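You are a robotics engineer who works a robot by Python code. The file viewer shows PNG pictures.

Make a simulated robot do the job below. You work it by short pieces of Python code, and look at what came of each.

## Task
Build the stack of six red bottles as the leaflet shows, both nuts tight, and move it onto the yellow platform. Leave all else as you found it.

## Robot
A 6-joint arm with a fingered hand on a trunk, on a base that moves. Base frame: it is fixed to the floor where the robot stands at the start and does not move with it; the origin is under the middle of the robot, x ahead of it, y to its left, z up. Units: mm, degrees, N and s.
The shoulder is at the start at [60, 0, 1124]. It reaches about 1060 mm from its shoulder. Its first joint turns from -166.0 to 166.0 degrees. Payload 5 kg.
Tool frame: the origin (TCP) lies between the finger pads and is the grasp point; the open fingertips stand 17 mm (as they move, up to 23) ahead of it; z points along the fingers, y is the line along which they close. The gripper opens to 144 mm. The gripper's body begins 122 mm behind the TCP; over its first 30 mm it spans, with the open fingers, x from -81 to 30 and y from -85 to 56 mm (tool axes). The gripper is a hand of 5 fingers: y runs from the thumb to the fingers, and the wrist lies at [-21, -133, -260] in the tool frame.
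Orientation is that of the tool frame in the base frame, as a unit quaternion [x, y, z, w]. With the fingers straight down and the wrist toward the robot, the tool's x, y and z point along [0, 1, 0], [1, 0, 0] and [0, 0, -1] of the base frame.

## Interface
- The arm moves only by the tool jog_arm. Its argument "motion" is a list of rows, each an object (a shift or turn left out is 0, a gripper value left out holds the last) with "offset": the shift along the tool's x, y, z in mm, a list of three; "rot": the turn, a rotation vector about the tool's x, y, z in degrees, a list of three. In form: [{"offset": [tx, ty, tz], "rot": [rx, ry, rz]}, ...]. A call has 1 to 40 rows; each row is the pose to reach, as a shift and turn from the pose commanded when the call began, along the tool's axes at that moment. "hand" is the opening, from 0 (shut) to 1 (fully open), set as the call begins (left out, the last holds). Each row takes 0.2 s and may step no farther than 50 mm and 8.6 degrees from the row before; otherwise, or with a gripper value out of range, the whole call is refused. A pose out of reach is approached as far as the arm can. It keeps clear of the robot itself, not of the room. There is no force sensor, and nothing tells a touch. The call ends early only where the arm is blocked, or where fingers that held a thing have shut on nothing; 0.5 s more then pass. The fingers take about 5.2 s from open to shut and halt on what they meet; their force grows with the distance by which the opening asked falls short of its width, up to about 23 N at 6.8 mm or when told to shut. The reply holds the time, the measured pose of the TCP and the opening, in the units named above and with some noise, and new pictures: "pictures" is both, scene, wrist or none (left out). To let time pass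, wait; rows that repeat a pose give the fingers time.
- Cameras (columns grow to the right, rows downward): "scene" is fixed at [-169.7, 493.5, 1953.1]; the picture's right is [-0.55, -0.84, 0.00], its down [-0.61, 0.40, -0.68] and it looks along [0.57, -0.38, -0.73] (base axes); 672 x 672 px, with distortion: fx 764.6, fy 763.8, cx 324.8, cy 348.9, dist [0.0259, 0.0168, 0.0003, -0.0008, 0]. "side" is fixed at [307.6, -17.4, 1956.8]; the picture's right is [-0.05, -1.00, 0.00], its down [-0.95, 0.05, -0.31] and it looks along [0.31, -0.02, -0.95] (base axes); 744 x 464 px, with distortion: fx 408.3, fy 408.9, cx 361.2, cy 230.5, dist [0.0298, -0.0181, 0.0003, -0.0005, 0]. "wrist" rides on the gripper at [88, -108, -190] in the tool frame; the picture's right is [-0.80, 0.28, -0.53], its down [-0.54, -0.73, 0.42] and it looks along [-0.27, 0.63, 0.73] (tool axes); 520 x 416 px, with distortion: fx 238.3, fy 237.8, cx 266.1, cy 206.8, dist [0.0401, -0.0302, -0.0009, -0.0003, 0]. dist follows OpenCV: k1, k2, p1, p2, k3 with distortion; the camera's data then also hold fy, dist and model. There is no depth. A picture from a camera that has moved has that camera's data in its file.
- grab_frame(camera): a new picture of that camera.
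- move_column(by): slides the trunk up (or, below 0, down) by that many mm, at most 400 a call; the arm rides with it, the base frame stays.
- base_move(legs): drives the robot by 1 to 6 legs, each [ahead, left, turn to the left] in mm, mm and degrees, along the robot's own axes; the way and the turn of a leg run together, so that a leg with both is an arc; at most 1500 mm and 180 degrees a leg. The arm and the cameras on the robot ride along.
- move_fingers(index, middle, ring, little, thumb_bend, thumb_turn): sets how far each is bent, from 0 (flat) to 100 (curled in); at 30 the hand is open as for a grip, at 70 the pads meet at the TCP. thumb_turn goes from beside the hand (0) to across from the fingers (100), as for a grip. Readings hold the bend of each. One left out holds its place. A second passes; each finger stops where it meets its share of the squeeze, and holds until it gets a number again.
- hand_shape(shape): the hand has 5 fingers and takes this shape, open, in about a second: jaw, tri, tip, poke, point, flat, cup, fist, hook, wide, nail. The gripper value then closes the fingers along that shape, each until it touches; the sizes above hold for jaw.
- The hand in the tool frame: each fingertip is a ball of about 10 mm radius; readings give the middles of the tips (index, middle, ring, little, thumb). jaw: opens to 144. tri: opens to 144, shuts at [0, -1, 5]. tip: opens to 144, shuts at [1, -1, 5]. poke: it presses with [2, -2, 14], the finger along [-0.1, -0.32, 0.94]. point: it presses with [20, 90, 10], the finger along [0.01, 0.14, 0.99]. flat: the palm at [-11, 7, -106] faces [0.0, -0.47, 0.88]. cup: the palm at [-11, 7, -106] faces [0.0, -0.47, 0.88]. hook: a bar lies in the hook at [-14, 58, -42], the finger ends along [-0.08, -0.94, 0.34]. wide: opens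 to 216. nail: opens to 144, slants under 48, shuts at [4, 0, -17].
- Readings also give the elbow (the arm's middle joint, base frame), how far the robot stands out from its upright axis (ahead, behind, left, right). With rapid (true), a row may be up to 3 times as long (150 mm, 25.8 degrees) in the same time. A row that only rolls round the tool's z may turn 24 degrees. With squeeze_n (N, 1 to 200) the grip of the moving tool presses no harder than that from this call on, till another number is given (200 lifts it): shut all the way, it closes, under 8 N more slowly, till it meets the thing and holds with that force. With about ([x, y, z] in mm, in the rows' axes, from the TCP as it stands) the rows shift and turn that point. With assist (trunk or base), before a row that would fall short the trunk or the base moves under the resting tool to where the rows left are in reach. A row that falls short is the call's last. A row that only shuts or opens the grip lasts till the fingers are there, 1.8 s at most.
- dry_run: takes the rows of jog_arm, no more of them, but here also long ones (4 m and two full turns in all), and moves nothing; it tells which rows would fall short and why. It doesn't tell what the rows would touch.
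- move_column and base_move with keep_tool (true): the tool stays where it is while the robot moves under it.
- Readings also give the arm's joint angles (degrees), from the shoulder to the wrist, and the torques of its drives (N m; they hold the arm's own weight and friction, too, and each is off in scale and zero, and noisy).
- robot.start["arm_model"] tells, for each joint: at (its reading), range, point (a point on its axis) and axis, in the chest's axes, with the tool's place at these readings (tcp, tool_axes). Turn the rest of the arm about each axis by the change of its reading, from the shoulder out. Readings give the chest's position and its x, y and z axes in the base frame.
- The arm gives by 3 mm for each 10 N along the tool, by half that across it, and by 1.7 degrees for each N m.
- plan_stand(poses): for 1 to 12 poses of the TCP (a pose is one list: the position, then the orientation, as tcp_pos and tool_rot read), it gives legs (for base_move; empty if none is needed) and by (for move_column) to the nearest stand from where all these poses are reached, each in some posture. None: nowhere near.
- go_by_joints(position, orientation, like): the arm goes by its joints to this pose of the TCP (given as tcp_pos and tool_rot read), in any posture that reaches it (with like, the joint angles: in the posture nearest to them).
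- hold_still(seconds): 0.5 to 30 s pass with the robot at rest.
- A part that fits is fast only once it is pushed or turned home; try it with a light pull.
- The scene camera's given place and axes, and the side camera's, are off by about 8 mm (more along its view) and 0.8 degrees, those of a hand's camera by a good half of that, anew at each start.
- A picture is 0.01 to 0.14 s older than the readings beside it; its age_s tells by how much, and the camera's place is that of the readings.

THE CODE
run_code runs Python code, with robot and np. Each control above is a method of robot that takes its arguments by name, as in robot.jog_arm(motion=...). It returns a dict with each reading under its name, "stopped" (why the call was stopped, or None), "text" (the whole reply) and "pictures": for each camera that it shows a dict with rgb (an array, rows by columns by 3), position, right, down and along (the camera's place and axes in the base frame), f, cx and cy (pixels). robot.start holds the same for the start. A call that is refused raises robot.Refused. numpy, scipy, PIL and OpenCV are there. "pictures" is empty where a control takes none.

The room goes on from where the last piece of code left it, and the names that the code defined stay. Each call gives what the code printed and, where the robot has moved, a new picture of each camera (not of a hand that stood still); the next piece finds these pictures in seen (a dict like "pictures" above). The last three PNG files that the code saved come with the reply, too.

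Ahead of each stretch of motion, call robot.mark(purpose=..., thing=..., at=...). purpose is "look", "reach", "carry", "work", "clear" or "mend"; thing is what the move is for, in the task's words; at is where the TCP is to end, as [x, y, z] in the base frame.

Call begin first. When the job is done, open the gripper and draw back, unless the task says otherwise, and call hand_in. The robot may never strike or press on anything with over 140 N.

Request:
begin()

```text
The code runs in /workdir/runs/start0.
time_s: 0.0
tcp_pos: [448.5, -459.6, 1139.2]
tool_rot: [0.707, 0.707, 0.001, -0.001]
finger_gap: 143.6
shape: jaw
bend: [30.0, 30.0, 30.0, 30.0, 30.0, 97.0]
fingertips: [[8.5, 80.2, 5.0], [-15.9, 81.8, 6.5], [-39.4, 82.8, -0.4], [-61.6, 80.2, -25.7], [-0.8, -82.2, 2.5]]
joint angles: [62.0, 15.8, 0.0, 87.1, 15.9, 74.3, -95.7]
joint torques: [-2.62, -25.72, 0.89, -14.79, 3.22, 0.36, -0.16]
elbow: [124.4, -116.7, 1454.2]
trunk travel left (down, up): [-533.0, 57.0]
robot x, y, heading: [1.4, 1.1, 0.1]
stands out: [556.0, 319.0, 319.0, 548.0]
chest position: [0.0, 0.1, 1124.2]
chest axes: [[1.0, 0.0, -0.0005], [0.0, 1.0, 0.0009], [0.0005, -0.0009, 1.0]]
at 0 s; pictures: scene, wrist, side
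```

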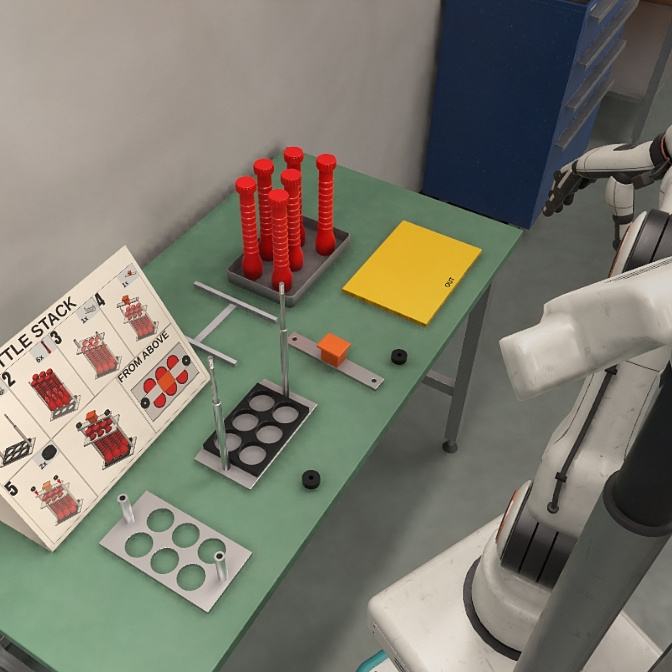

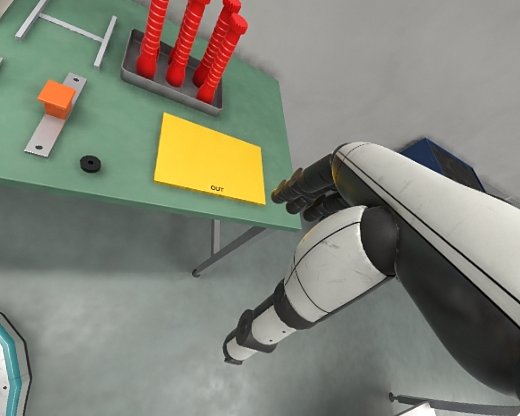

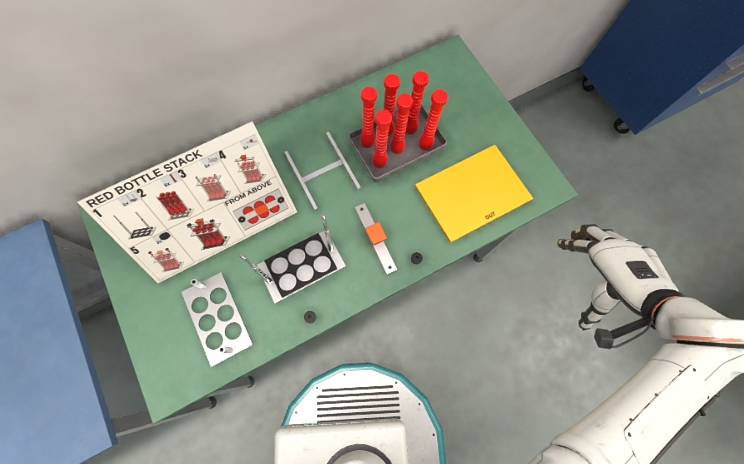

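```python
from PIL import Image
import cv2, os, json
print(os.getcwd(), os.listdir('.'))
s=robot.start
for k,v in s.items():
    if k!='pictures': print(k, v)
for k,v in s['pictures'].items():
    print(k,{a:(b if a!='rgb' else b.shape) for a,b in v.items()})
def crop(pic,box,sc,name):
    im=Image.fromarray(pic['rgb'] if isinstance(pic,dict) else pic).crop(box)
    im=im.resize((int(im.width*sc),int(im.height*sc)),Image.LANCZOS); im.save(name)
P=s['pictures']
crop(P['scene'],(0,230,230,560),4,'a.png')
crop(P['side'],(70,110,310,290),5,'b.png')
```

```text
/workdir/runs/start0 ['now.json', '.link', '.new', '.mark', '.shown', 'printed.txt', 'pics']
stopped None
text time_s: 0.0
tcp_pos: [448.5, -459.6, 1139.2]
tool_rot: [0.707, 0.707, 0.001, -0.001]
finger_gap: 143.6
shape: jaw
bend: [30.0, 30.0, 30.0, 30.0, 30.0, 97.0]
fingertips: [[8.5, 80.2, 5.0], [-15.9, 81.8, 6.5], [-39.4, 82.8, -0.4], [-61.6, 80.2, -25.7], [-0.8, -82.2, 2.5]]
joint angles: [62.0, 15.8, 0.0, 87.1, 15.9, 74.3, -95.7]
joint torques: [-2.62, -25.72, 0.89, -14.79, 3.22, 0.36, -0.16]
elbow: [124.4, -116.7, 1454.2]
trunk travel left (down, up): [-533.0, 57.0]
robot x, y, heading: [1.4, 1.1, 0.1]
stands out: [556.0, 319.0, 319.0, 548.0]
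chest position: [0.0, 0.1, 1124.2]
chest axes: [[1.0, 0.0, -0.0005], [0.0, 1.0, 0.0009], [0.0005, -0.0009, 1.0]]
time_s 0.0
tcp_pos [448.5, -459.6, 1139.2]
tool_rot [0.707, 0.707, 0.001, -0.001]
finger_gap 143.6
shape jaw
bend [30.0, 30.0, 30.0, 30.0, 30.0, 97.0]
fingertips [[8.5, 80.2, 5.0], [-15.9, 81.8, 6.5], [-39.4, 82.8, -0.4], [-61.6, 80.2, -25.7], [-0.8, -82.2, 2.5]]
joint angles [62.0, 15.8, 0.0, 87.1, 15.9, 74.3, -95.7]
joint torques [-2.62, -25.72, 0.89, -14.79, 3.22, 0.36, -0.16]
elbow [124.4, -116.7, 1454.2]
trunk travel left (down, up) [-533.0, 57.0]
robot x, y, heading [1.4, 1.1, 0.1]
stands out [556.0, 319.0, 319.0, 548.0]
chest position [0.0, 0.1, 1124.2]
chest axes [[1.0, 0.0, -0.0005], [0.0, 1.0, 0.0009], [0.0005, -0.0009, 1.0]]
arm_model {'at': [62.02, 15.82, 0.0, 87.08, 15.86, 74.26, -95.73], 'range': [[-164.0, 164.0], [-84.0, 118.0], [0.0, 0.0], [2.0, 147.0], [-164.0, 164.0], [-164.0, 164.0], [-172.0, 172.0]], 'point': [[59.6, 0.9, -171.4], [59.5, 1.0, 0.3], [73.0, -24.5, 102.4], [122.3, -117.1, 330.1], [186.4, -237.9, 339.0], [314.0, -478.1, 277.0], [356.1, -478.1, 221.1]], 'axis': [[0.0005, -0.0009, -1.0], [0.8831, 0.4691, 0.0], [0.0, 0.0, 0.0], [0.8831, 0.4691, 0.0], [0.4574, -0.861, -0.2223], [0.9891, -0.0864, 0.1196], [0.6021, -0.0007, -0.7984]], 'slides': [False, False, False, False, False, False, False], 'tcp': [447.4, -457.0, 16.8], 'tool_axes': [[0.0, 1.0, -0.0009], [1.0, 0.0, 0.0004], [0.0004, -0.0009, -1.0]]}
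scene {'position': array([-169.7,  493.5, 1953.1]), 'right': array([-0.5494, -0.8356,  0.    ]), 'down': array([-0.6096,  0.4008, -0.6839]), 'along': array([ 0.5715, -0.3757, -0.7295]), 'f': 764.6, 'cx': 324.8, 'cy': 348.9, 'fy': 763.8, 'dist': array([ 0.0259,  0.0168,  0.0003, -0.0008,  0.    ]), 'model': 'radial', 'age_s': 0.107, 'rgb': (672, 672, 3)}
wrist {'position': array([ 339.3, -371.6, 1327.6]), 'right': array([ 0.284, -0.797,  0.533]), 'down': array([-0.7265, -0.5417, -0.4228]), 'along': array([ 0.6257, -0.2673, -0.7328]), 'f': 238.3, 'cx': 266.1, 'cy': 206.8, 'fy': 237.8, 'dist': array([ 0.0401, -0.0302, -0.0009, -0.0003,  0.    ]), 'model': 'radial', 'age_s': 0.016, 'rgb': (416, 520, 3)}
side {'position': array([ 307.6,  -17.4, 1956.8]), 'right': array([-0.0512, -0.9987,  0.    ]), 'down': array([-0.9483,  0.0486, -0.3135]), 'along': array([ 0.3131, -0.0161, -0.9496]), 'f': 408.3, 'cx': 361.2, 'cy': 230.5, 'fy': 408.9, 'dist': array([ 0.0298, -0.0181,  0.0003, -0.0005,  0.    ]), 'model': 'radial', 'age_s': 0.108, 'rgb': (464, 744, 3)}
at 0 s; pictures: a.png, b.png
```

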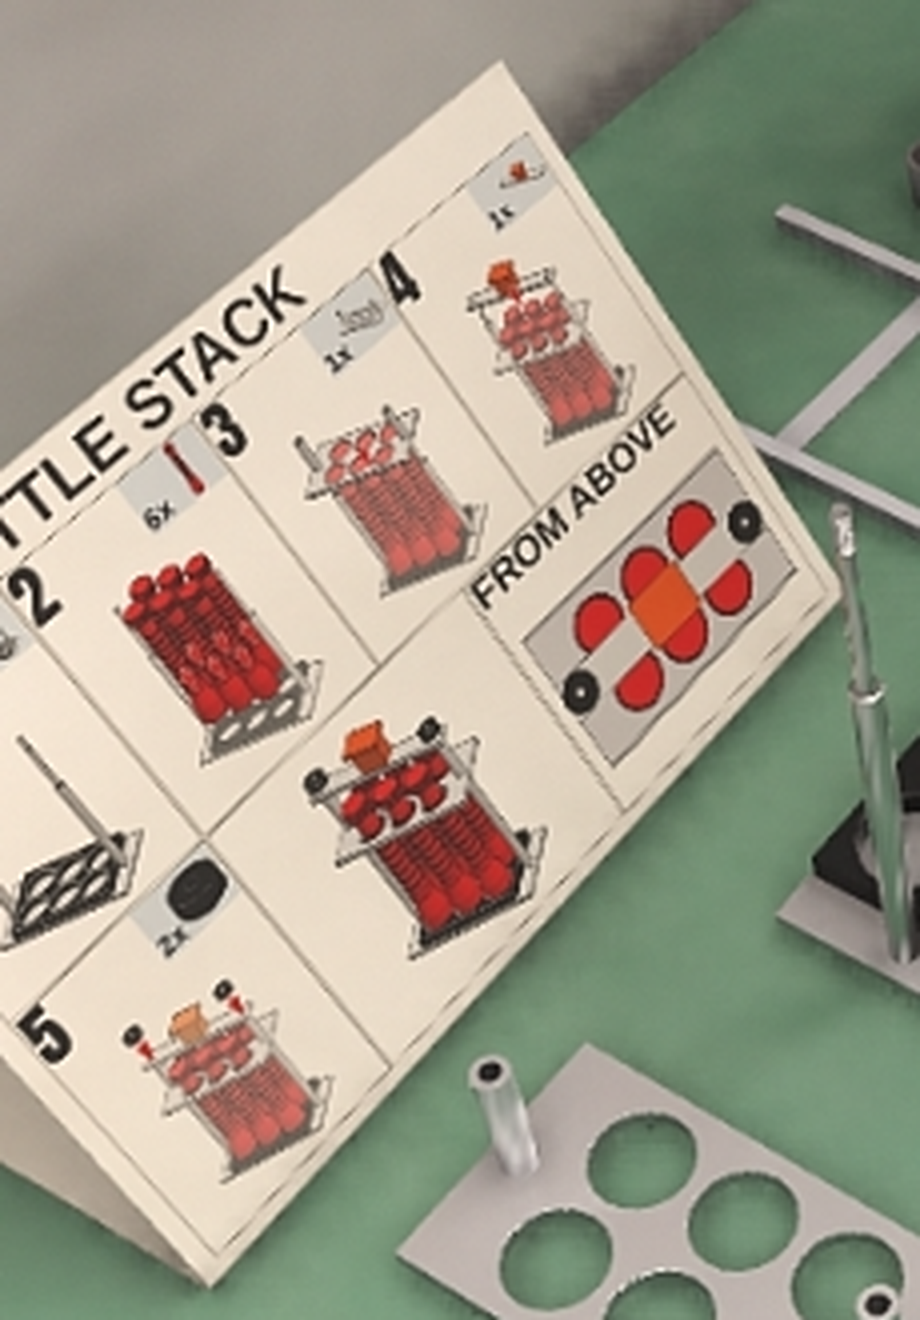

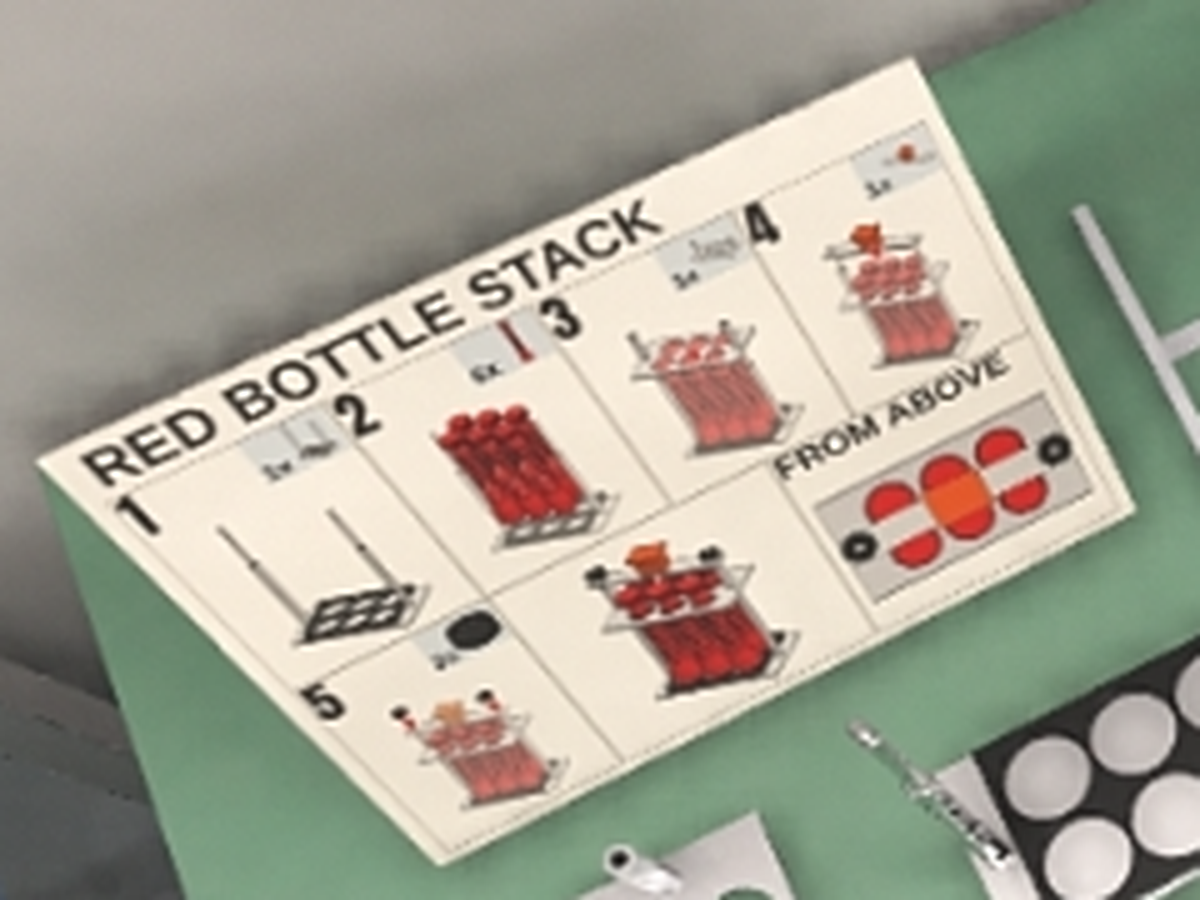

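```python
def avg(cam,n=6):
    L=[]
    for i in range(n):
        r=robot.grab_frame(camera=cam); p=r['pictures'][cam]; L.append(p['rgb'].astype(float))
    p=dict(p); p['rgb']=np.clip(np.mean(L,0)+.5,0,255).astype(np.uint8); return p
A={c:avg(c,8) for c in ['scene','side','wrist']}
r=robot.grab_frame(camera='scene'); print(r['text'])
crop(A['scene'],(170,250,420,520),4.5,'a.png')
crop(A['scene'],(210,130,380,310),6,'b.png')
crop(A['side'],(160,190,440,380),4.5,'c.png')
```

```text
taken
at 0 s; pictures: a.png, b.png, c.png
```

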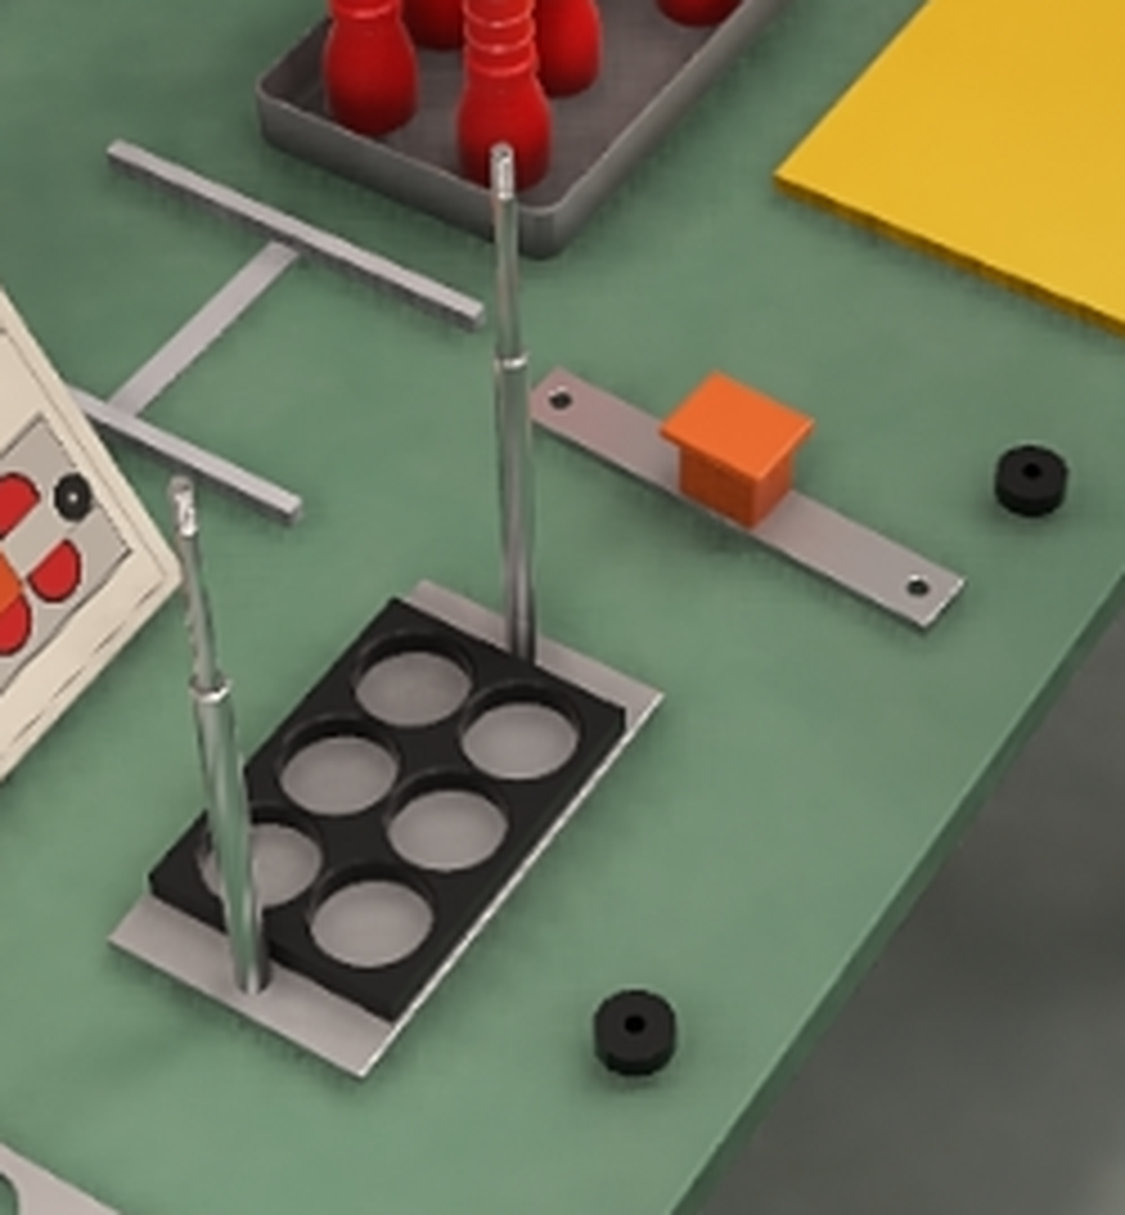

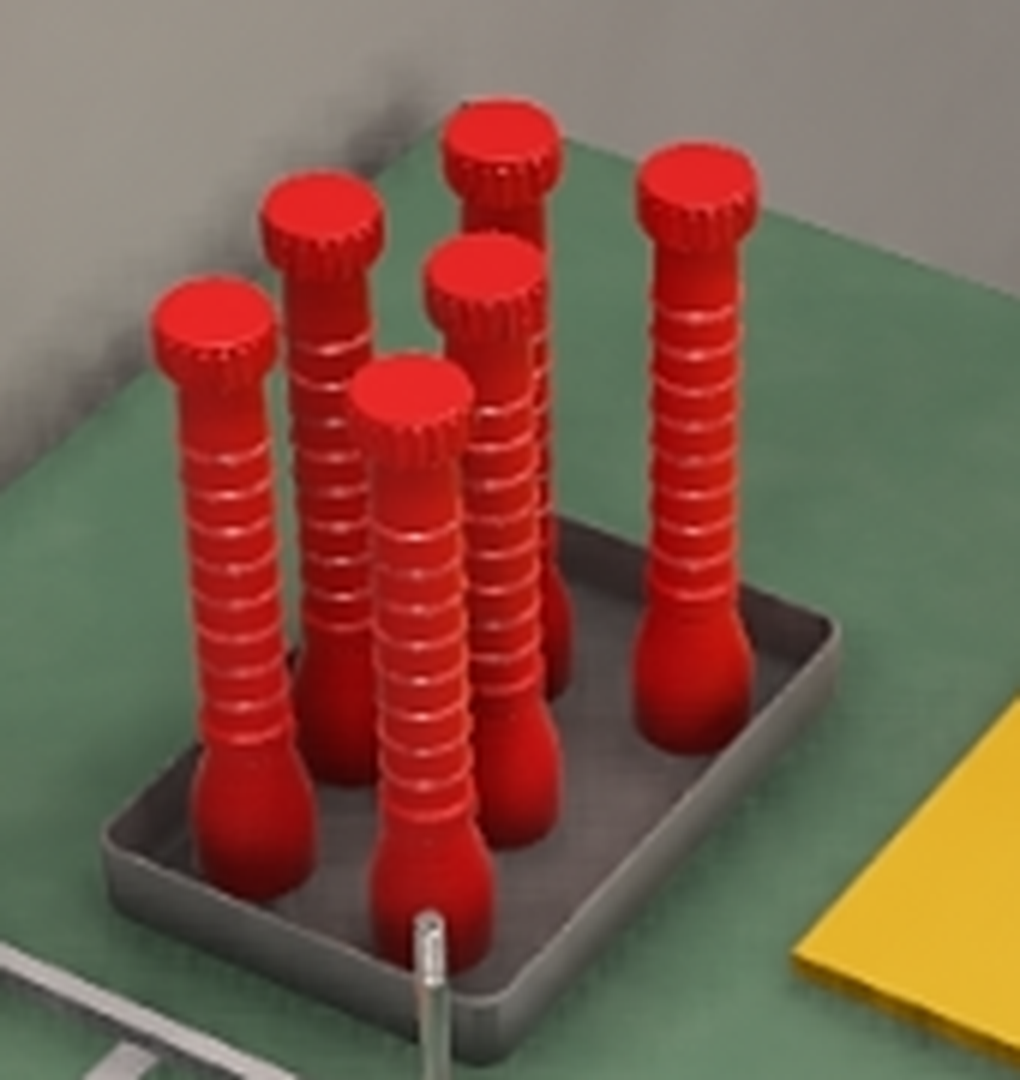

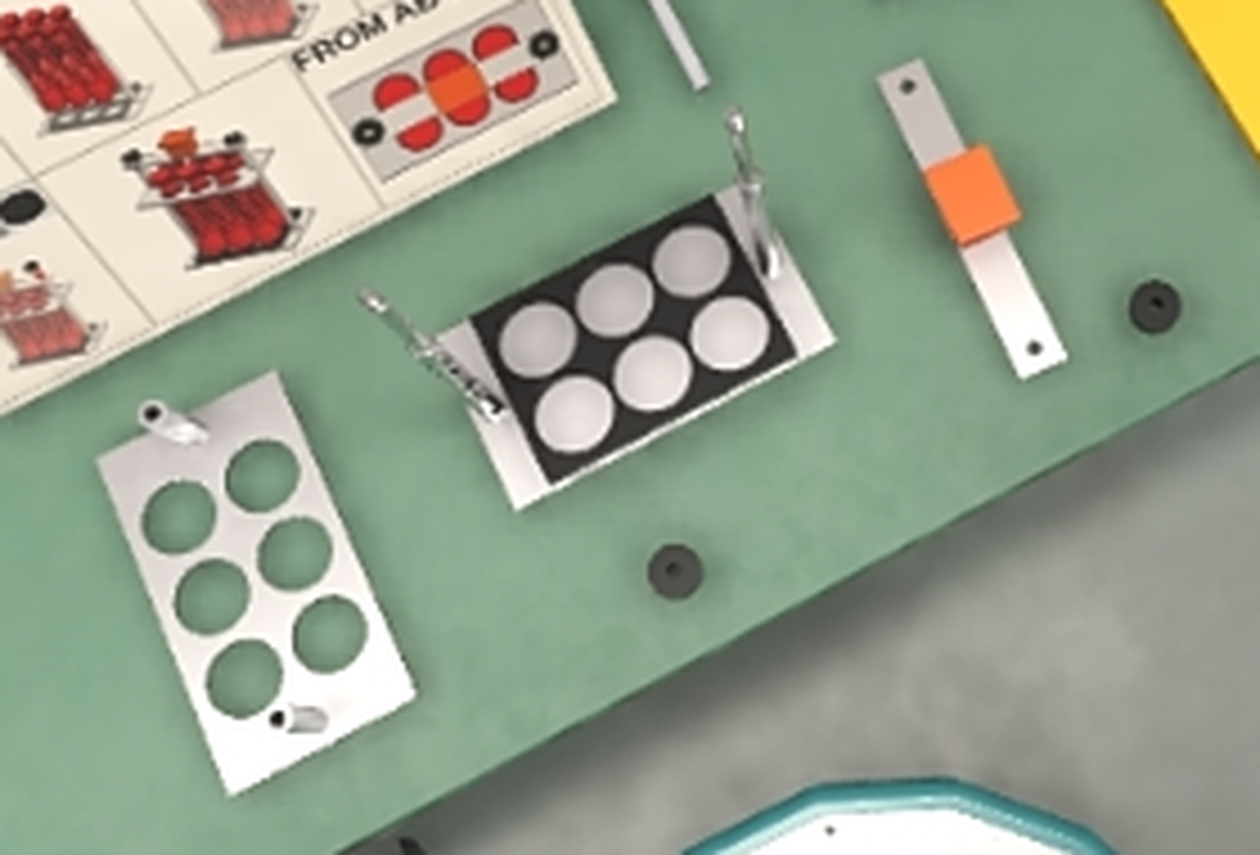

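```python
crop(A['scene'],(85,475,265,625),6,'a.png')
crop(A['side'],(275,55,545,255),4.5,'b.png')
crop(A['wrist'],(0,0,310,240),4,'c.png')
print(os.listdir('pics'))
```

```text
['024_wrist.json', '001_scene.png', '012_side.png', '014_side.png', '011_side.png', '010_side.png', '009_scene.png', '020_wrist.png', '000_scene.png', '006_scene.png', '009_scene.json', '002_scene.png', '007_scene.png', '015_side.png', '017_side.png', '015_side.json', '021_wrist.json', '000_wrist.json', '000_scene.json', '018_wrist.json', '001_wrist.json', '025_wrist.json', '013_side.json', '001_side.png', '001_side.json', '026_scene.png', '005_scene.png', '001_wrist.png', '016_side.json', '010_side.json', '005_scene.json', '003_scene.json', '026_scene.json', '022_wrist.json', '003_scene.png', '000_wrist.png', '019_wrist.png', '025_wrist.png', '023_wrist.json', '023_wrist.png', '006_scene.json', '016_side.png', '020_wrist.json', '007_scene.json', '022_wrist.png', '008_scene.png', '021_wrist.png', '019_wrist.json', '017_side.json', '014_side.json', '012_side.json', '004_scene.json', '011_side.json', '002_scene.json', '024_wrist.png', '000_side.json', '004_scene.png', '018_wrist.png', '008_scene.json', '013_side.png', '001_scene.json', '000_side.png']
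at 0 s; pictures: a.png, b.png, c.png
```

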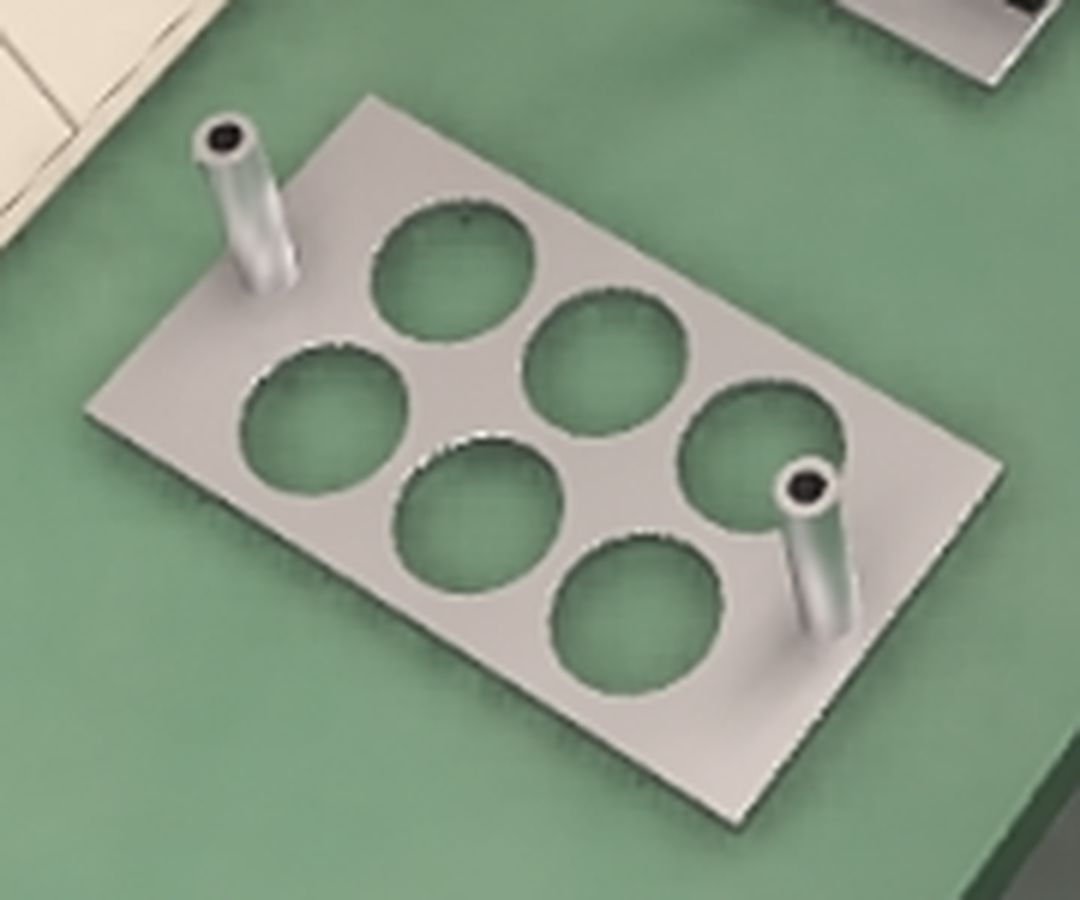

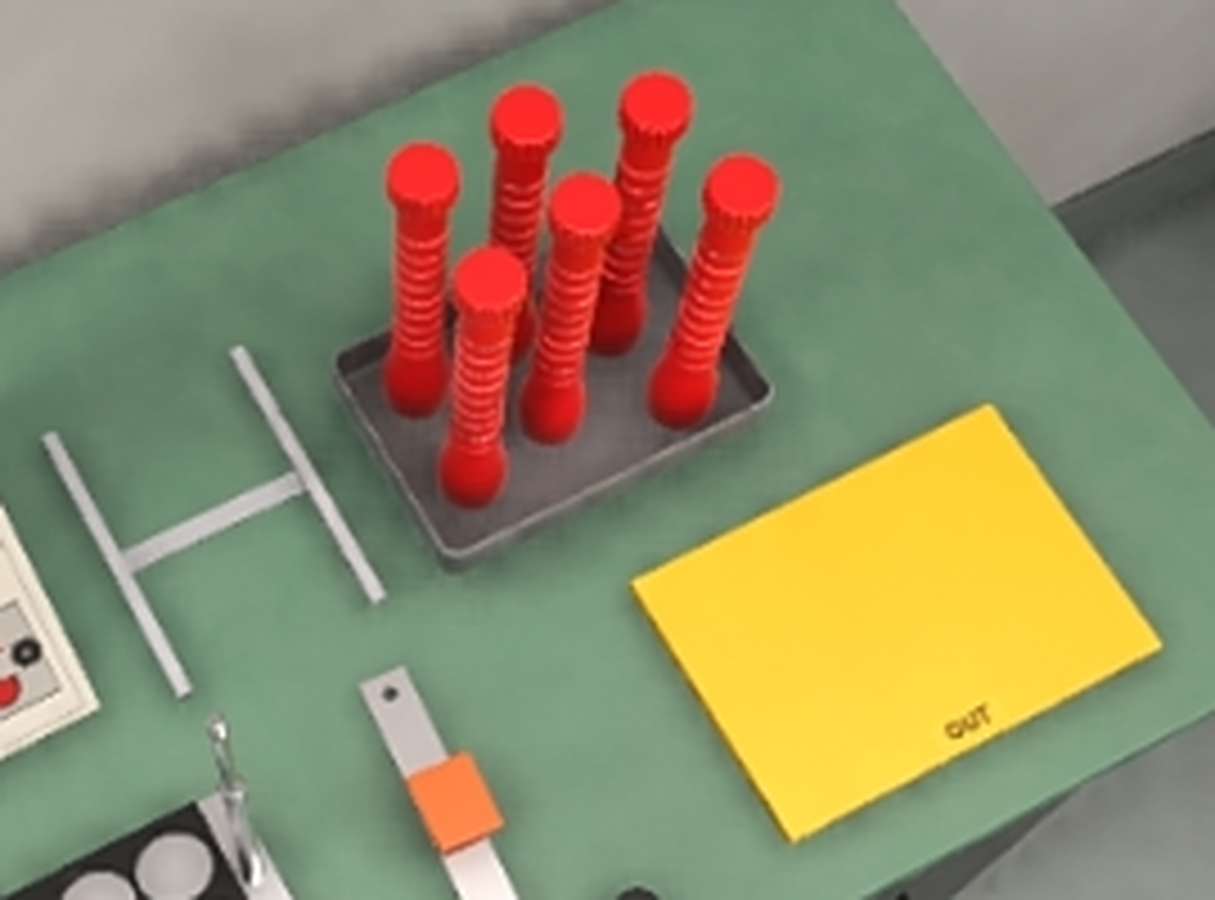

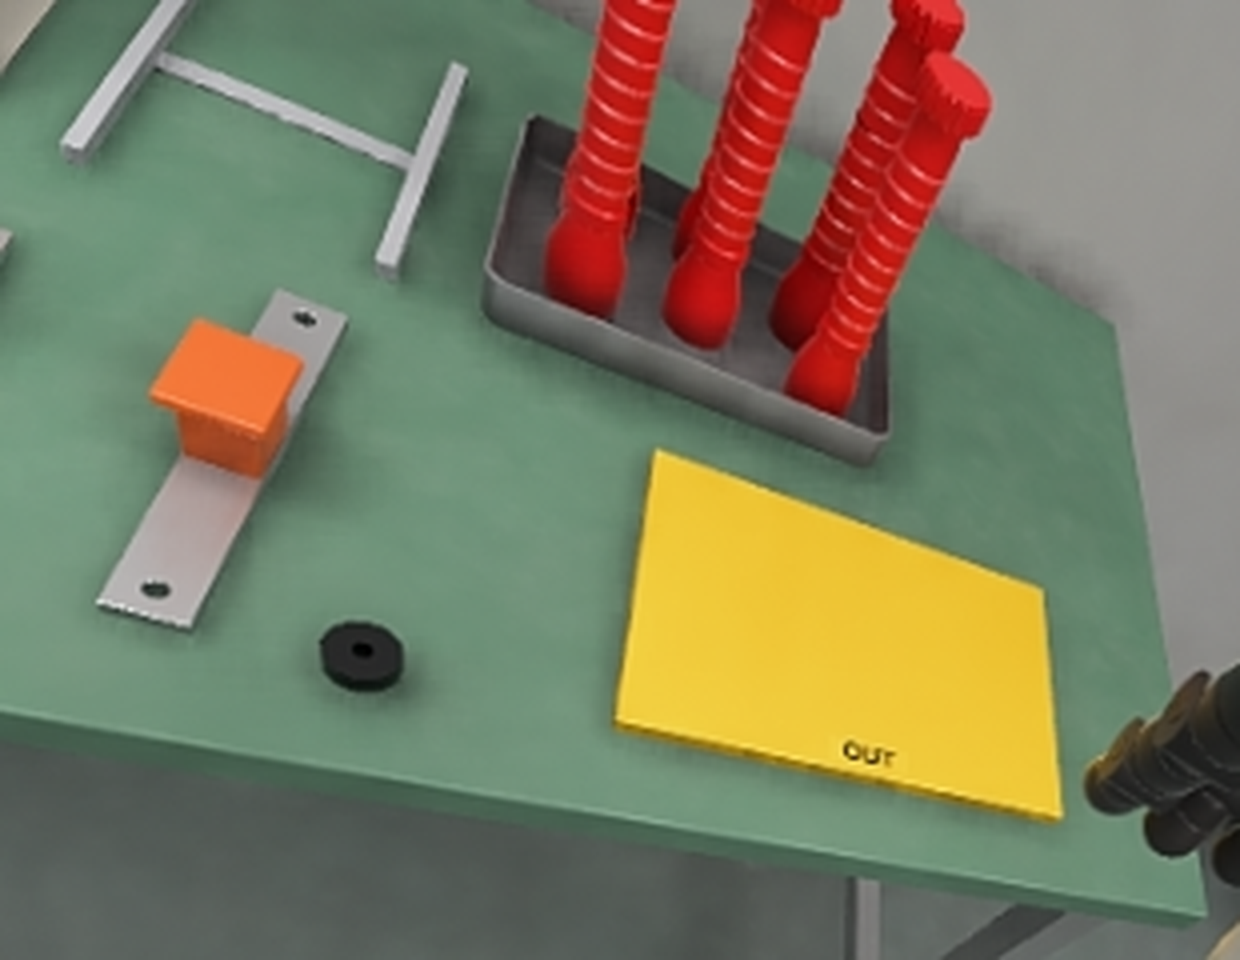

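```python
from scipy.spatial.transform import Rotation as Rot
from scipy.optimize import least_squares
np.set_printoptions(precision=2,suppress=True,linewidth=160)
def mkcam(p):
    R=np.array([p['right'],p['down'],p['along']],float).T
    U,S,Vt=np.linalg.svd(R); R=U@Vt
    return dict(R=R,t=np.array(p['position'],float),K=np.array([[p['f'],0,p['cx']],[0,p['fy'],p['cy']],[0,0,1.]]),d=np.array(p['dist'],float))
def proj(c,X):
    X=np.atleast_2d(np.array(X,float)); Y=(X-c['t'])@c['R']
    x=Y[:,0]/Y[:,2]; y=Y[:,1]/Y[:,2]; k1,k2,p1,p2,k3=c['d']; r2=x*x+y*y
    f=1+k1*r2+k2*r2*r2
    xd=x*f+2*p1*x*y+p2*(r2+2*x*x); yd=y*f+p1*(r2+2*y*y)+2*p2*x*y
    return np.stack([c['K'][0,0]*xd+c['K'][0,2],c['K'][1,1]*yd+c['K'][1,2]],1)
def ray(c,uv):
    n=cv2.undistortPointsIter(np.array(uv,float).reshape(-1,1,2),c['K'],c['d'],None,None,(3,50,1e-9)).reshape(-1,2)
    v=np.c_[n,np.ones(len(n))]@c['R'].T
    return v/np.linalg.norm(v,axis=1)[:,None]
def onz(c,uv,z):
    v=ray(c,uv); return c['t']+v*((z-c['t'][2])/v[:,2])[:,None]
def tri(obs):
    Am=np.zeros((3,3)); b=np.zeros(3)
    for c,uv in obs:
        v=ray(c,uv)[0]; M=np.eye(3)-np.outer(v,v); Am+=M; b+=M@c['t']
    X=np.linalg.solve(Am,b)
    r=least_squares(lambda X:np.concatenate([proj(c,X)[0]-uv for c,uv in obs]),X)
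    return r.x,r.fun
C0={k:mkcam(A[k]) for k in A}
def cp(o,sc): return lambda X,Y:np.array([o[0]+X/sc-.5,o[1]+Y/sc-.5])
s1=cp((170,250),4.5); s2=cp((85,475),6); s3=cp((210,130),6); d1=cp((160,190),4.5); d2=cp((275,55),4.5); w1=cp((0,0),4)
OBS={
'base_c1':dict(scene=s1(664,695),side=d1(836,341)),
'base_c2':dict(scene=s1(362,1076),side=d1(517,511)),
'postR':dict(scene=s1(502,150),side=d1(735,115)),
'postL':dict(scene=s1(180,484),side=d1(367,296)),
'barh1':dict(scene=s1(560,400),side=d1(907,86),wrist=w1(304,319)),
'barh2':dict(scene=s1(917,587),side=d1(1034,348),wrist=w1(155,589)),
'barc1':dict(scene=s1(558,367),side=d1(920,58),wrist=w1(348,316)),
'barc2':dict(scene=s1(966,580),side=d1(1067,358),wrist=w1(190,626)),
'barc3':dict(scene=s1(926,628),side=d1(1022,380),wrist=w1(97,602)),
'or1':dict(scene=s1(717,373),side=d1(986,144),wrist=w1(304,362)),
'or2':dict(scene=s1(814,424),side=d1(1022,215),wrist=w1(262,428)),
'or3':dict(scene=s1(759,476),side=d1(958,245),wrist=w1(150,390)),
'or4':dict(scene=s1(660,428),side=d1(924,173),wrist=w1(199,319)),
'nut1':dict(scene=s1(1031,470),side=d1(1157,302),wrist=w1(362,650)),
'nut2':dict(scene=s1(634,1024),side=d1(673,569)),
'pl1':dict(scene=s2(370,94),side=d1(275,370)),
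'pl2':dict(scene=s2(1004,466),side=d1(417,695)),
'pl3':dict(scene=s2(738,826),side=d1(231,797)),
'pl4':dict(scene=s2(83,409),side=d1(96,459)),
'sl1':dict(scene=s2(225,137),side=d1(151,413)),
'sl2':dict(scene=s2(806,487),side=d1(277,719)),
'y1':dict(scene=s1(775,177),side=d2(631,582),wrist=w1(656,449)),
'y2':dict(scene=np.array([404.5,221]),side=d2(991,404),wrist=w1(1043,590)),
'y3':dict(scene=np.array([481.5,249.5]),side=d2(1162,645),wrist=w1(1062,817)),
'y4':dict(scene=np.array([425.5,322]),side=d2(794,841),wrist=w1(615,720)),
'b1':dict(scene=s3(411,389),side=d2(490,278)),
'b2':dict(scene=s3(485,266),side=d2(585,204)),
'b3':dict(scene=s3(697,174),side=d2(742,185),wrist=w1(957,80)),
'b4':dict(scene=s3(214,311),side=d2(423,173)),
'b5':dict(scene=s3(321,204),side=d2(526,115)),
'b6':dict(scene=s3(501,128),side=d2(656,101)),
}
for k,o in OBS.items():
    X,r=tri([(C0[c],uv) for c,uv in o.items()]); print(k,X,r)
```

```text
base_c1 [575.69  17.21 860.68] [ 1.47  0.47 -1.63 -1.64]
base_c2 [483.04 210.13 863.46] [ 1.66  0.59 -1.96 -2.01]
postR [ 620.33   52.9  1141.61] [ 2.09  0.86 -2.08 -2.21]
postL [ 539.96  221.96 1142.56] [ 1.81  0.84 -1.91 -2.1 ]
barh1 [744.95 -38.02 851.44] [ 1.63  1.94 -0.49 -1.96  0.43 -1.19]
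barh2 [ 569.28 -107.72  849.8 ] [ 2.26  2.15 -0.44 -2.26  0.25 -1.51]
barc1 [763.26 -47.78 852.02] [ 1.39  1.67 -0.35 -1.81  0.29 -0.98]
barc2 [ 562.47 -128.04  848.7 ] [ 2.07  1.9  -0.32 -2.36  0.05 -1.24]
barc3 [550.36 -98.59 848.55] [ 2.2   1.86 -0.6  -2.42  0.09 -1.17]
or1 [688.09 -83.73 891.76] [ 1.7   1.88 -0.55 -1.9   0.4  -1.12]
or2 [ 640.43 -101.34  893.44] [ 1.65  1.24 -0.97 -1.77  0.18 -0.63]
or3 [625.73 -63.81 893.97] [ 1.91  2.19 -0.14 -2.66  0.09 -1.15]
or4 [673.35 -45.23 892.44] [ 1.83  1.98 -0.35 -2.72  0.02 -0.91]
nut1 [ 591.24 -183.83  858.3 ] [ 2.21  1.86 -0.81 -1.84  0.36 -1.43]
nut2 [442.54 116.8  871.75] [ 1.5   0.45 -1.74 -1.72]
pl1 [574.68 355.83 864.79] [ 1.29  0.6  -1.56 -1.72]
pl2 [380.88 264.86 863.15] [ 1.5   0.5  -1.84 -1.86]
pl3 [332.   366.95 864.34] [ 1.63  0.58 -2.07 -2.13]
pl4 [526.51 458.   865.72] [ 1.34  0.66 -1.68 -1.88]
sl1 [537.36 400.65 931.83] [ 1.31  0.64 -1.58 -1.76]
sl2 [368.46 321.78 930.26] [ 1.58  0.58 -1.94 -2.  ]
y1 [ 813.87 -199.75  853.69] [ 1.4   1.06 -0.75 -1.78 -0.04 -0.46]
y2 [ 928.69 -453.68  855.46] [ 0.92  0.05 -0.86 -0.92 -0.28  0.18]
y3 [ 751.42 -537.42  852.85] [ 1.77  0.42 -1.25 -1.68 -0.33 -0.2 ]
y4 [ 632.76 -284.8   855.76] [ 2.56  1.99 -0.88 -2.41  0.17 -1.51]
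b1 [ 888.44  -98.71 1091.49] [ 1.31  0.62 -1.26 -1.38]
b2 [ 933.29 -154.17 1091.35] [ 1.44  0.67 -1.35 -1.47]
b3 [ 945.45 -244.9  1085.38] [ 1.26  1.49 -0.9  -1.54  0.5  -0.45]
b4 [ 956.15  -65.71 1093.98] [ 1.36  0.73 -1.31 -1.48]
b5 [ 991.79 -126.03 1092.94] [ 1.25  0.65 -1.18 -1.32]
b6 [ 996.87 -199.57 1093.56] [ 1.33  0.64 -1.23 -1.35]
at 0 s; pictures: none, as the robot has not moved
```

```python
for i in range(5):
    r=robot.grab_frame(camera='wrist'); p=r['pictures']['wrist']; print(p['position'],p['right']*100,p['along']*100, list(r.keys()))
crop(A['scene'],(520,110,672,270),6,'a.png')
crop(A['side'],(540,200,744,380),5.5,'b.png')
crop(A['wrist'],(200,120,520,416),3.5,'c.png')
print([m for m in dir(robot) if not m.startswith('_')])
```

```text
[ 339.3 -371.6 1327.6] [ 28.4 -79.7  53.3] [ 62.57 -26.73 -73.28] ['stopped', 'text', 'taken', 'pictures']
[ 339.3 -371.6 1327.6] [ 28.4 -79.7  53.3] [ 62.57 -26.73 -73.28] ['stopped', 'text', 'taken', 'pictures']
[ 339.3 -371.6 1327.6] [ 28.4 -79.7  53.3] [ 62.57 -26.73 -73.28] ['stopped', 'text', 'taken', 'pictures']
[ 339.3 -371.6 1327.6] [ 28.4 -79.7  53.3] [ 62.57 -26.73 -73.28] ['stopped', 'text', 'taken', 'pictures']
[ 339.3 -371.6 1327.6] [ 28.4 -79.7  53.3] [ 62.57 -26.73 -73.28] ['stopped', 'text', 'taken', 'pictures']
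['Refused', 'start']
at 0 s; pictures: a.png, b.png, c.png
```

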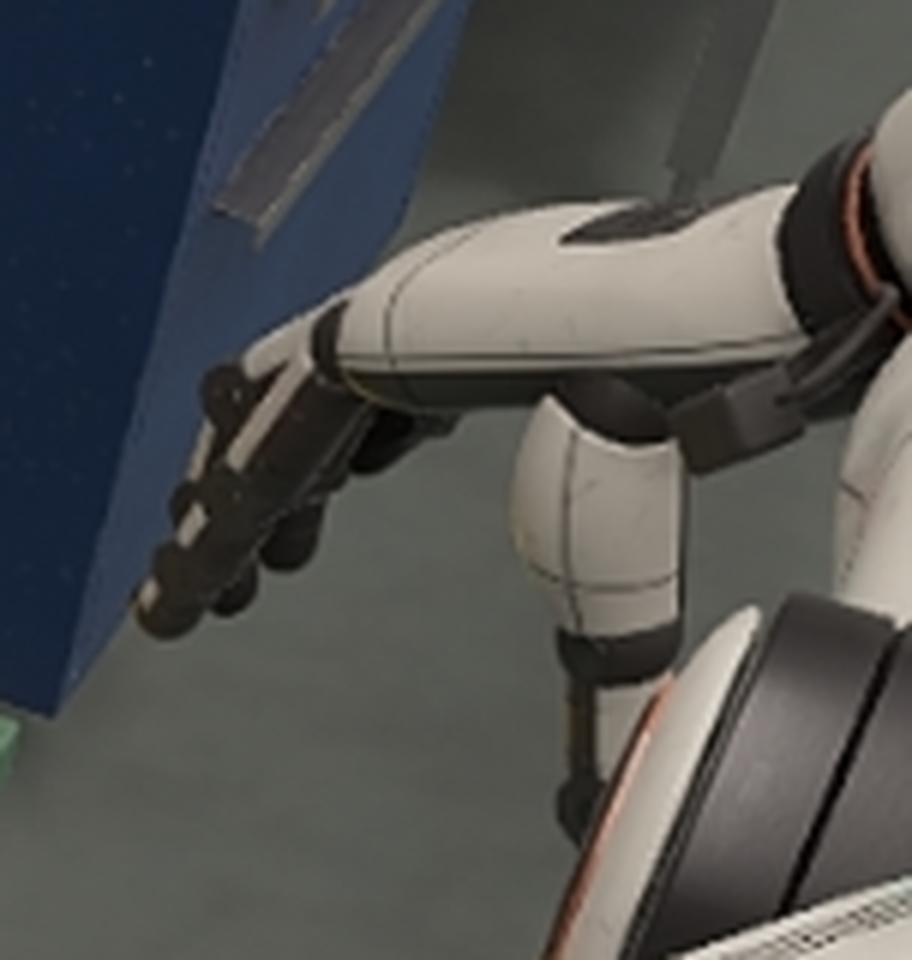

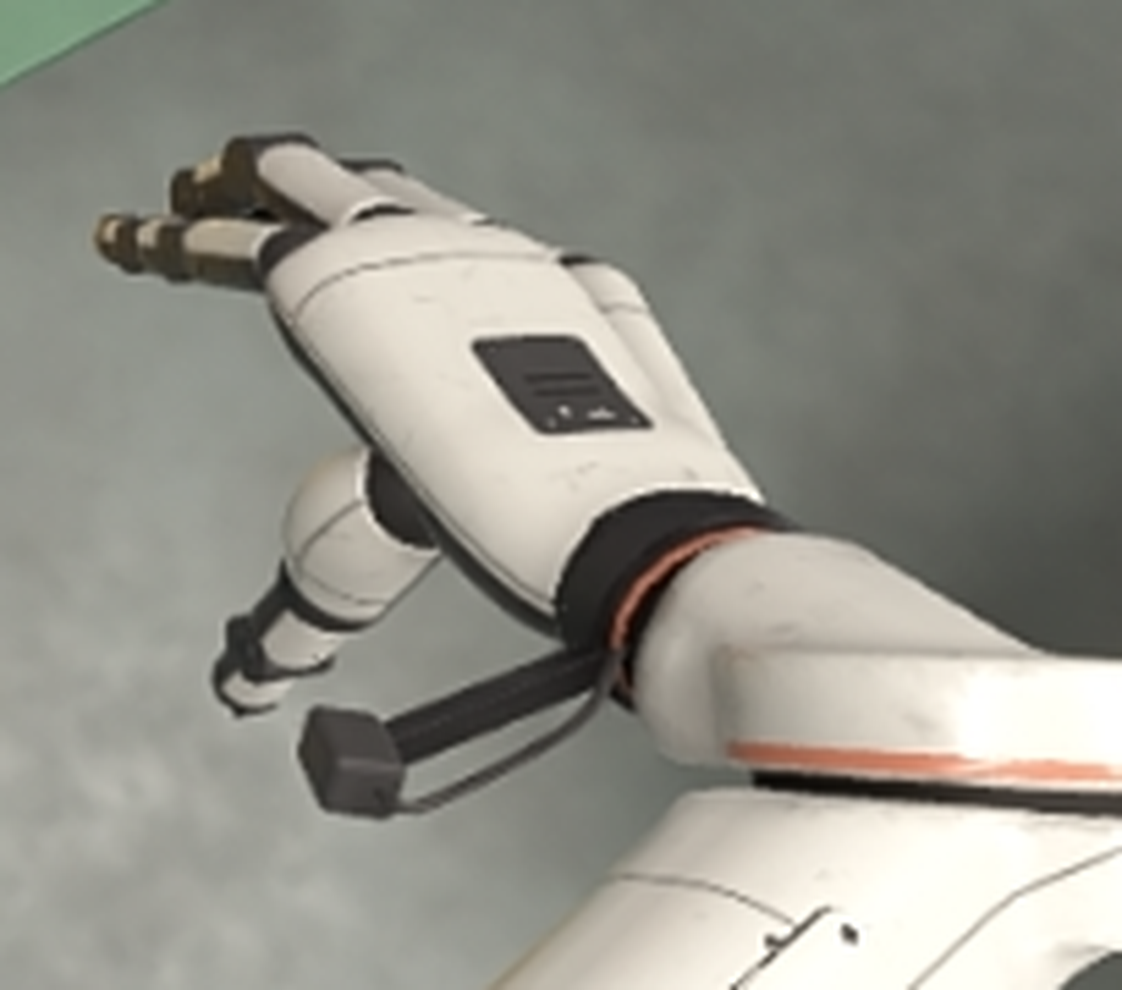

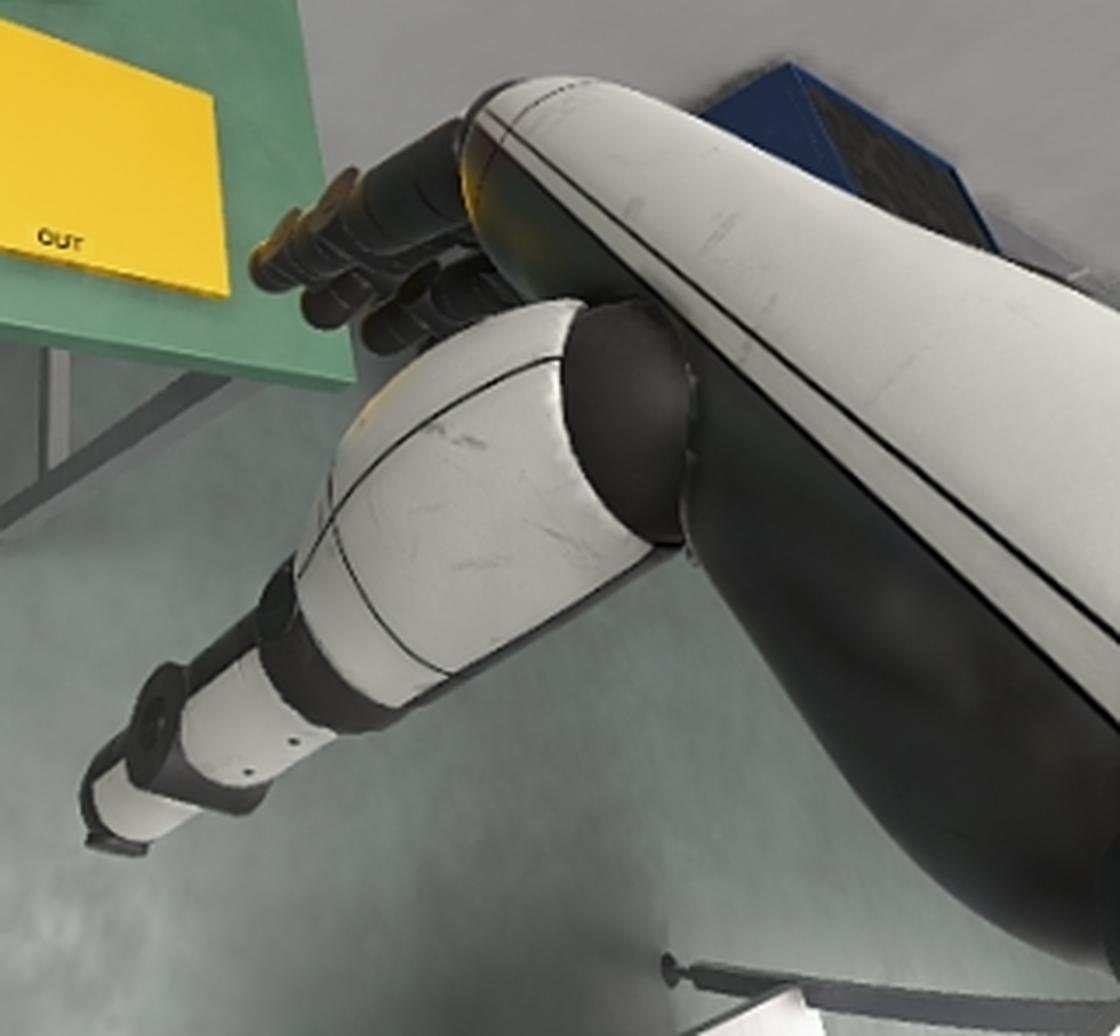

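```python
import time; print(os.cpu_count())
def adj(c,p):
    c=dict(c); c['t']=c['t']+c['R']@p[:3]; c['R']=c['R']@Rot.from_rotvec(np.radians(p[3:6])).as_matrix(); return c
keys=list(OBS); X0=np.array([tri([(C0[c],uv) for c,uv in OBS[k].items()])[0] for k in keys])
cams=['scene','side','wrist']
flat=['base_c1','base_c2','barh1','barh2','barc1','barc2','barc3','pl1','pl2','pl3','pl4']
w2=cp((200,120),3.5); s4=cp((520,110),6); d3=cp((540,200),5.5)
R0=Rot.from_quat(s['tool_rot']).as_matrix(); p0=np.array(s['tcp_pos']); ft=np.array(s['fingertips'])@R0.T+p0
HO=[('wrist',0,w2(274,267)),('wrist',1,w2(325,306)),('wrist',2,w2(385,331)),('scene',0,s4(165,607)),('side',0,d3(117,236))]
def f(x):
    Cs={c:adj(C0[c],x[6*i:6*i+6]) for i,c in enumerate(cams)}; X=x[19:].reshape(-1,3); r=[]
    for k,Xk in zip(keys,X):
        for c,uv in OBS[k].items(): r+=list((proj(Cs[c],Xk)[0]-uv)/.35)
        if k in flat: r.append((Xk[2]-x[18])/.7)
    for c,i,uv in HO: r+=list((proj(Cs[c],ft[i])[0]-uv)/1.)
    r+=list(x[:18]/np.array([5,5,8,.5,.5,.5]*2+[3,3,4,.3,.3,.3]))
    return np.array(r)
res=least_squares(f,np.r_[np.zeros(18),855,X0.ravel()])
print(res.x[:18].reshape(3,6),res.x[18],np.sqrt(np.mean(res.fun**2)), res.fun[-28:-18])
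C1={c:adj(C0[c],res.x[6*i:6*i+6]) for i,c in enumerate(cams)}; cal0=res.x[:18].reshape(3,6).copy()
W=dict(zip(keys,res.x[19:].reshape(-1,3)))
for k in keys: print(k,W[k])
D=lambda a,b:np.linalg.norm(W[a]-W[b])
print(D('postR','postL'),D('barh1','barh2'),D('sl1','sl2'),D('pl1','pl2'),D('pl2','pl3'),D('base_c1','base_c2'),D('or1','or2'),D('or2','or3'),D('y1','y2'),D('y2','y3'))
```

```text
2
[[ 6.54  1.71  0.86 -0.    0.29 -0.27]
 [ 0.86 -4.63  4.83 -0.36  0.18 -0.01]
 [ 0.5  -1.61 -9.28 -0.43  0.    0.04]] 861.5337752129393 0.632263214836868 [-0.6   0.08 -0.31 -0.71  0.35 -0.67  0.64  0.02  1.48  0.9 ]
base_c1 [568.09   8.46 861.44]
base_c2 [476.51 200.42 861.54]
postR [ 614.89   45.19 1140.58]
postL [ 535.43  213.58 1139.76]
barh1 [731.65 -43.2  861.79]
barh2 [ 558.12 -111.51  861.67]
barc1 [749.88 -52.85 861.98]
barc2 [ 551.18 -131.59  861.27]
barc3 [ 539.3  -102.54  861.16]
or1 [675.49 -88.1  902.66]
or2 [ 628.48 -105.33  904.68]
or3 [614.1  -68.28 905.1 ]
or4 [661.07 -50.09 903.21]
nut1 [ 579.56 -186.64  870.48]
nut2 [436.17 107.34 870.37]
pl1 [568.13 345.82 861.59]
pl2 [374.39 255.07 861.38]
pl3 [325.71 356.99 861.44]
pl4 [520.22 447.89 861.61]
sl1 [531.35 390.93 928.26]
sl2 [362.78 312.2  926.97]
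y1 [ 799.16 -202.96  864.72]
y2 [ 912.54 -453.86  866.48]
y3 [ 737.7  -536.44  864.57]
y4 [ 620.28 -286.37  868.09]
b1 [ 878.93 -104.82 1093.31]
b2 [ 922.6  -159.46 1094.11]
b3 [ 930.76 -247.06 1092.78]
b4 [ 945.85  -71.94 1095.69]
b5 [ 980.38 -131.43 1095.57]
b6 [ 984.65 -203.95 1097.22]
186.19762685448762 186.49023105728295 186.0550228010533 213.94654940688824 112.94820080244337 212.68905404734105 50.1091827478115 39.74466557713781 275.3374132396237 193.36310460141354
at 0 s; pictures: none, as the robot has not moved
```

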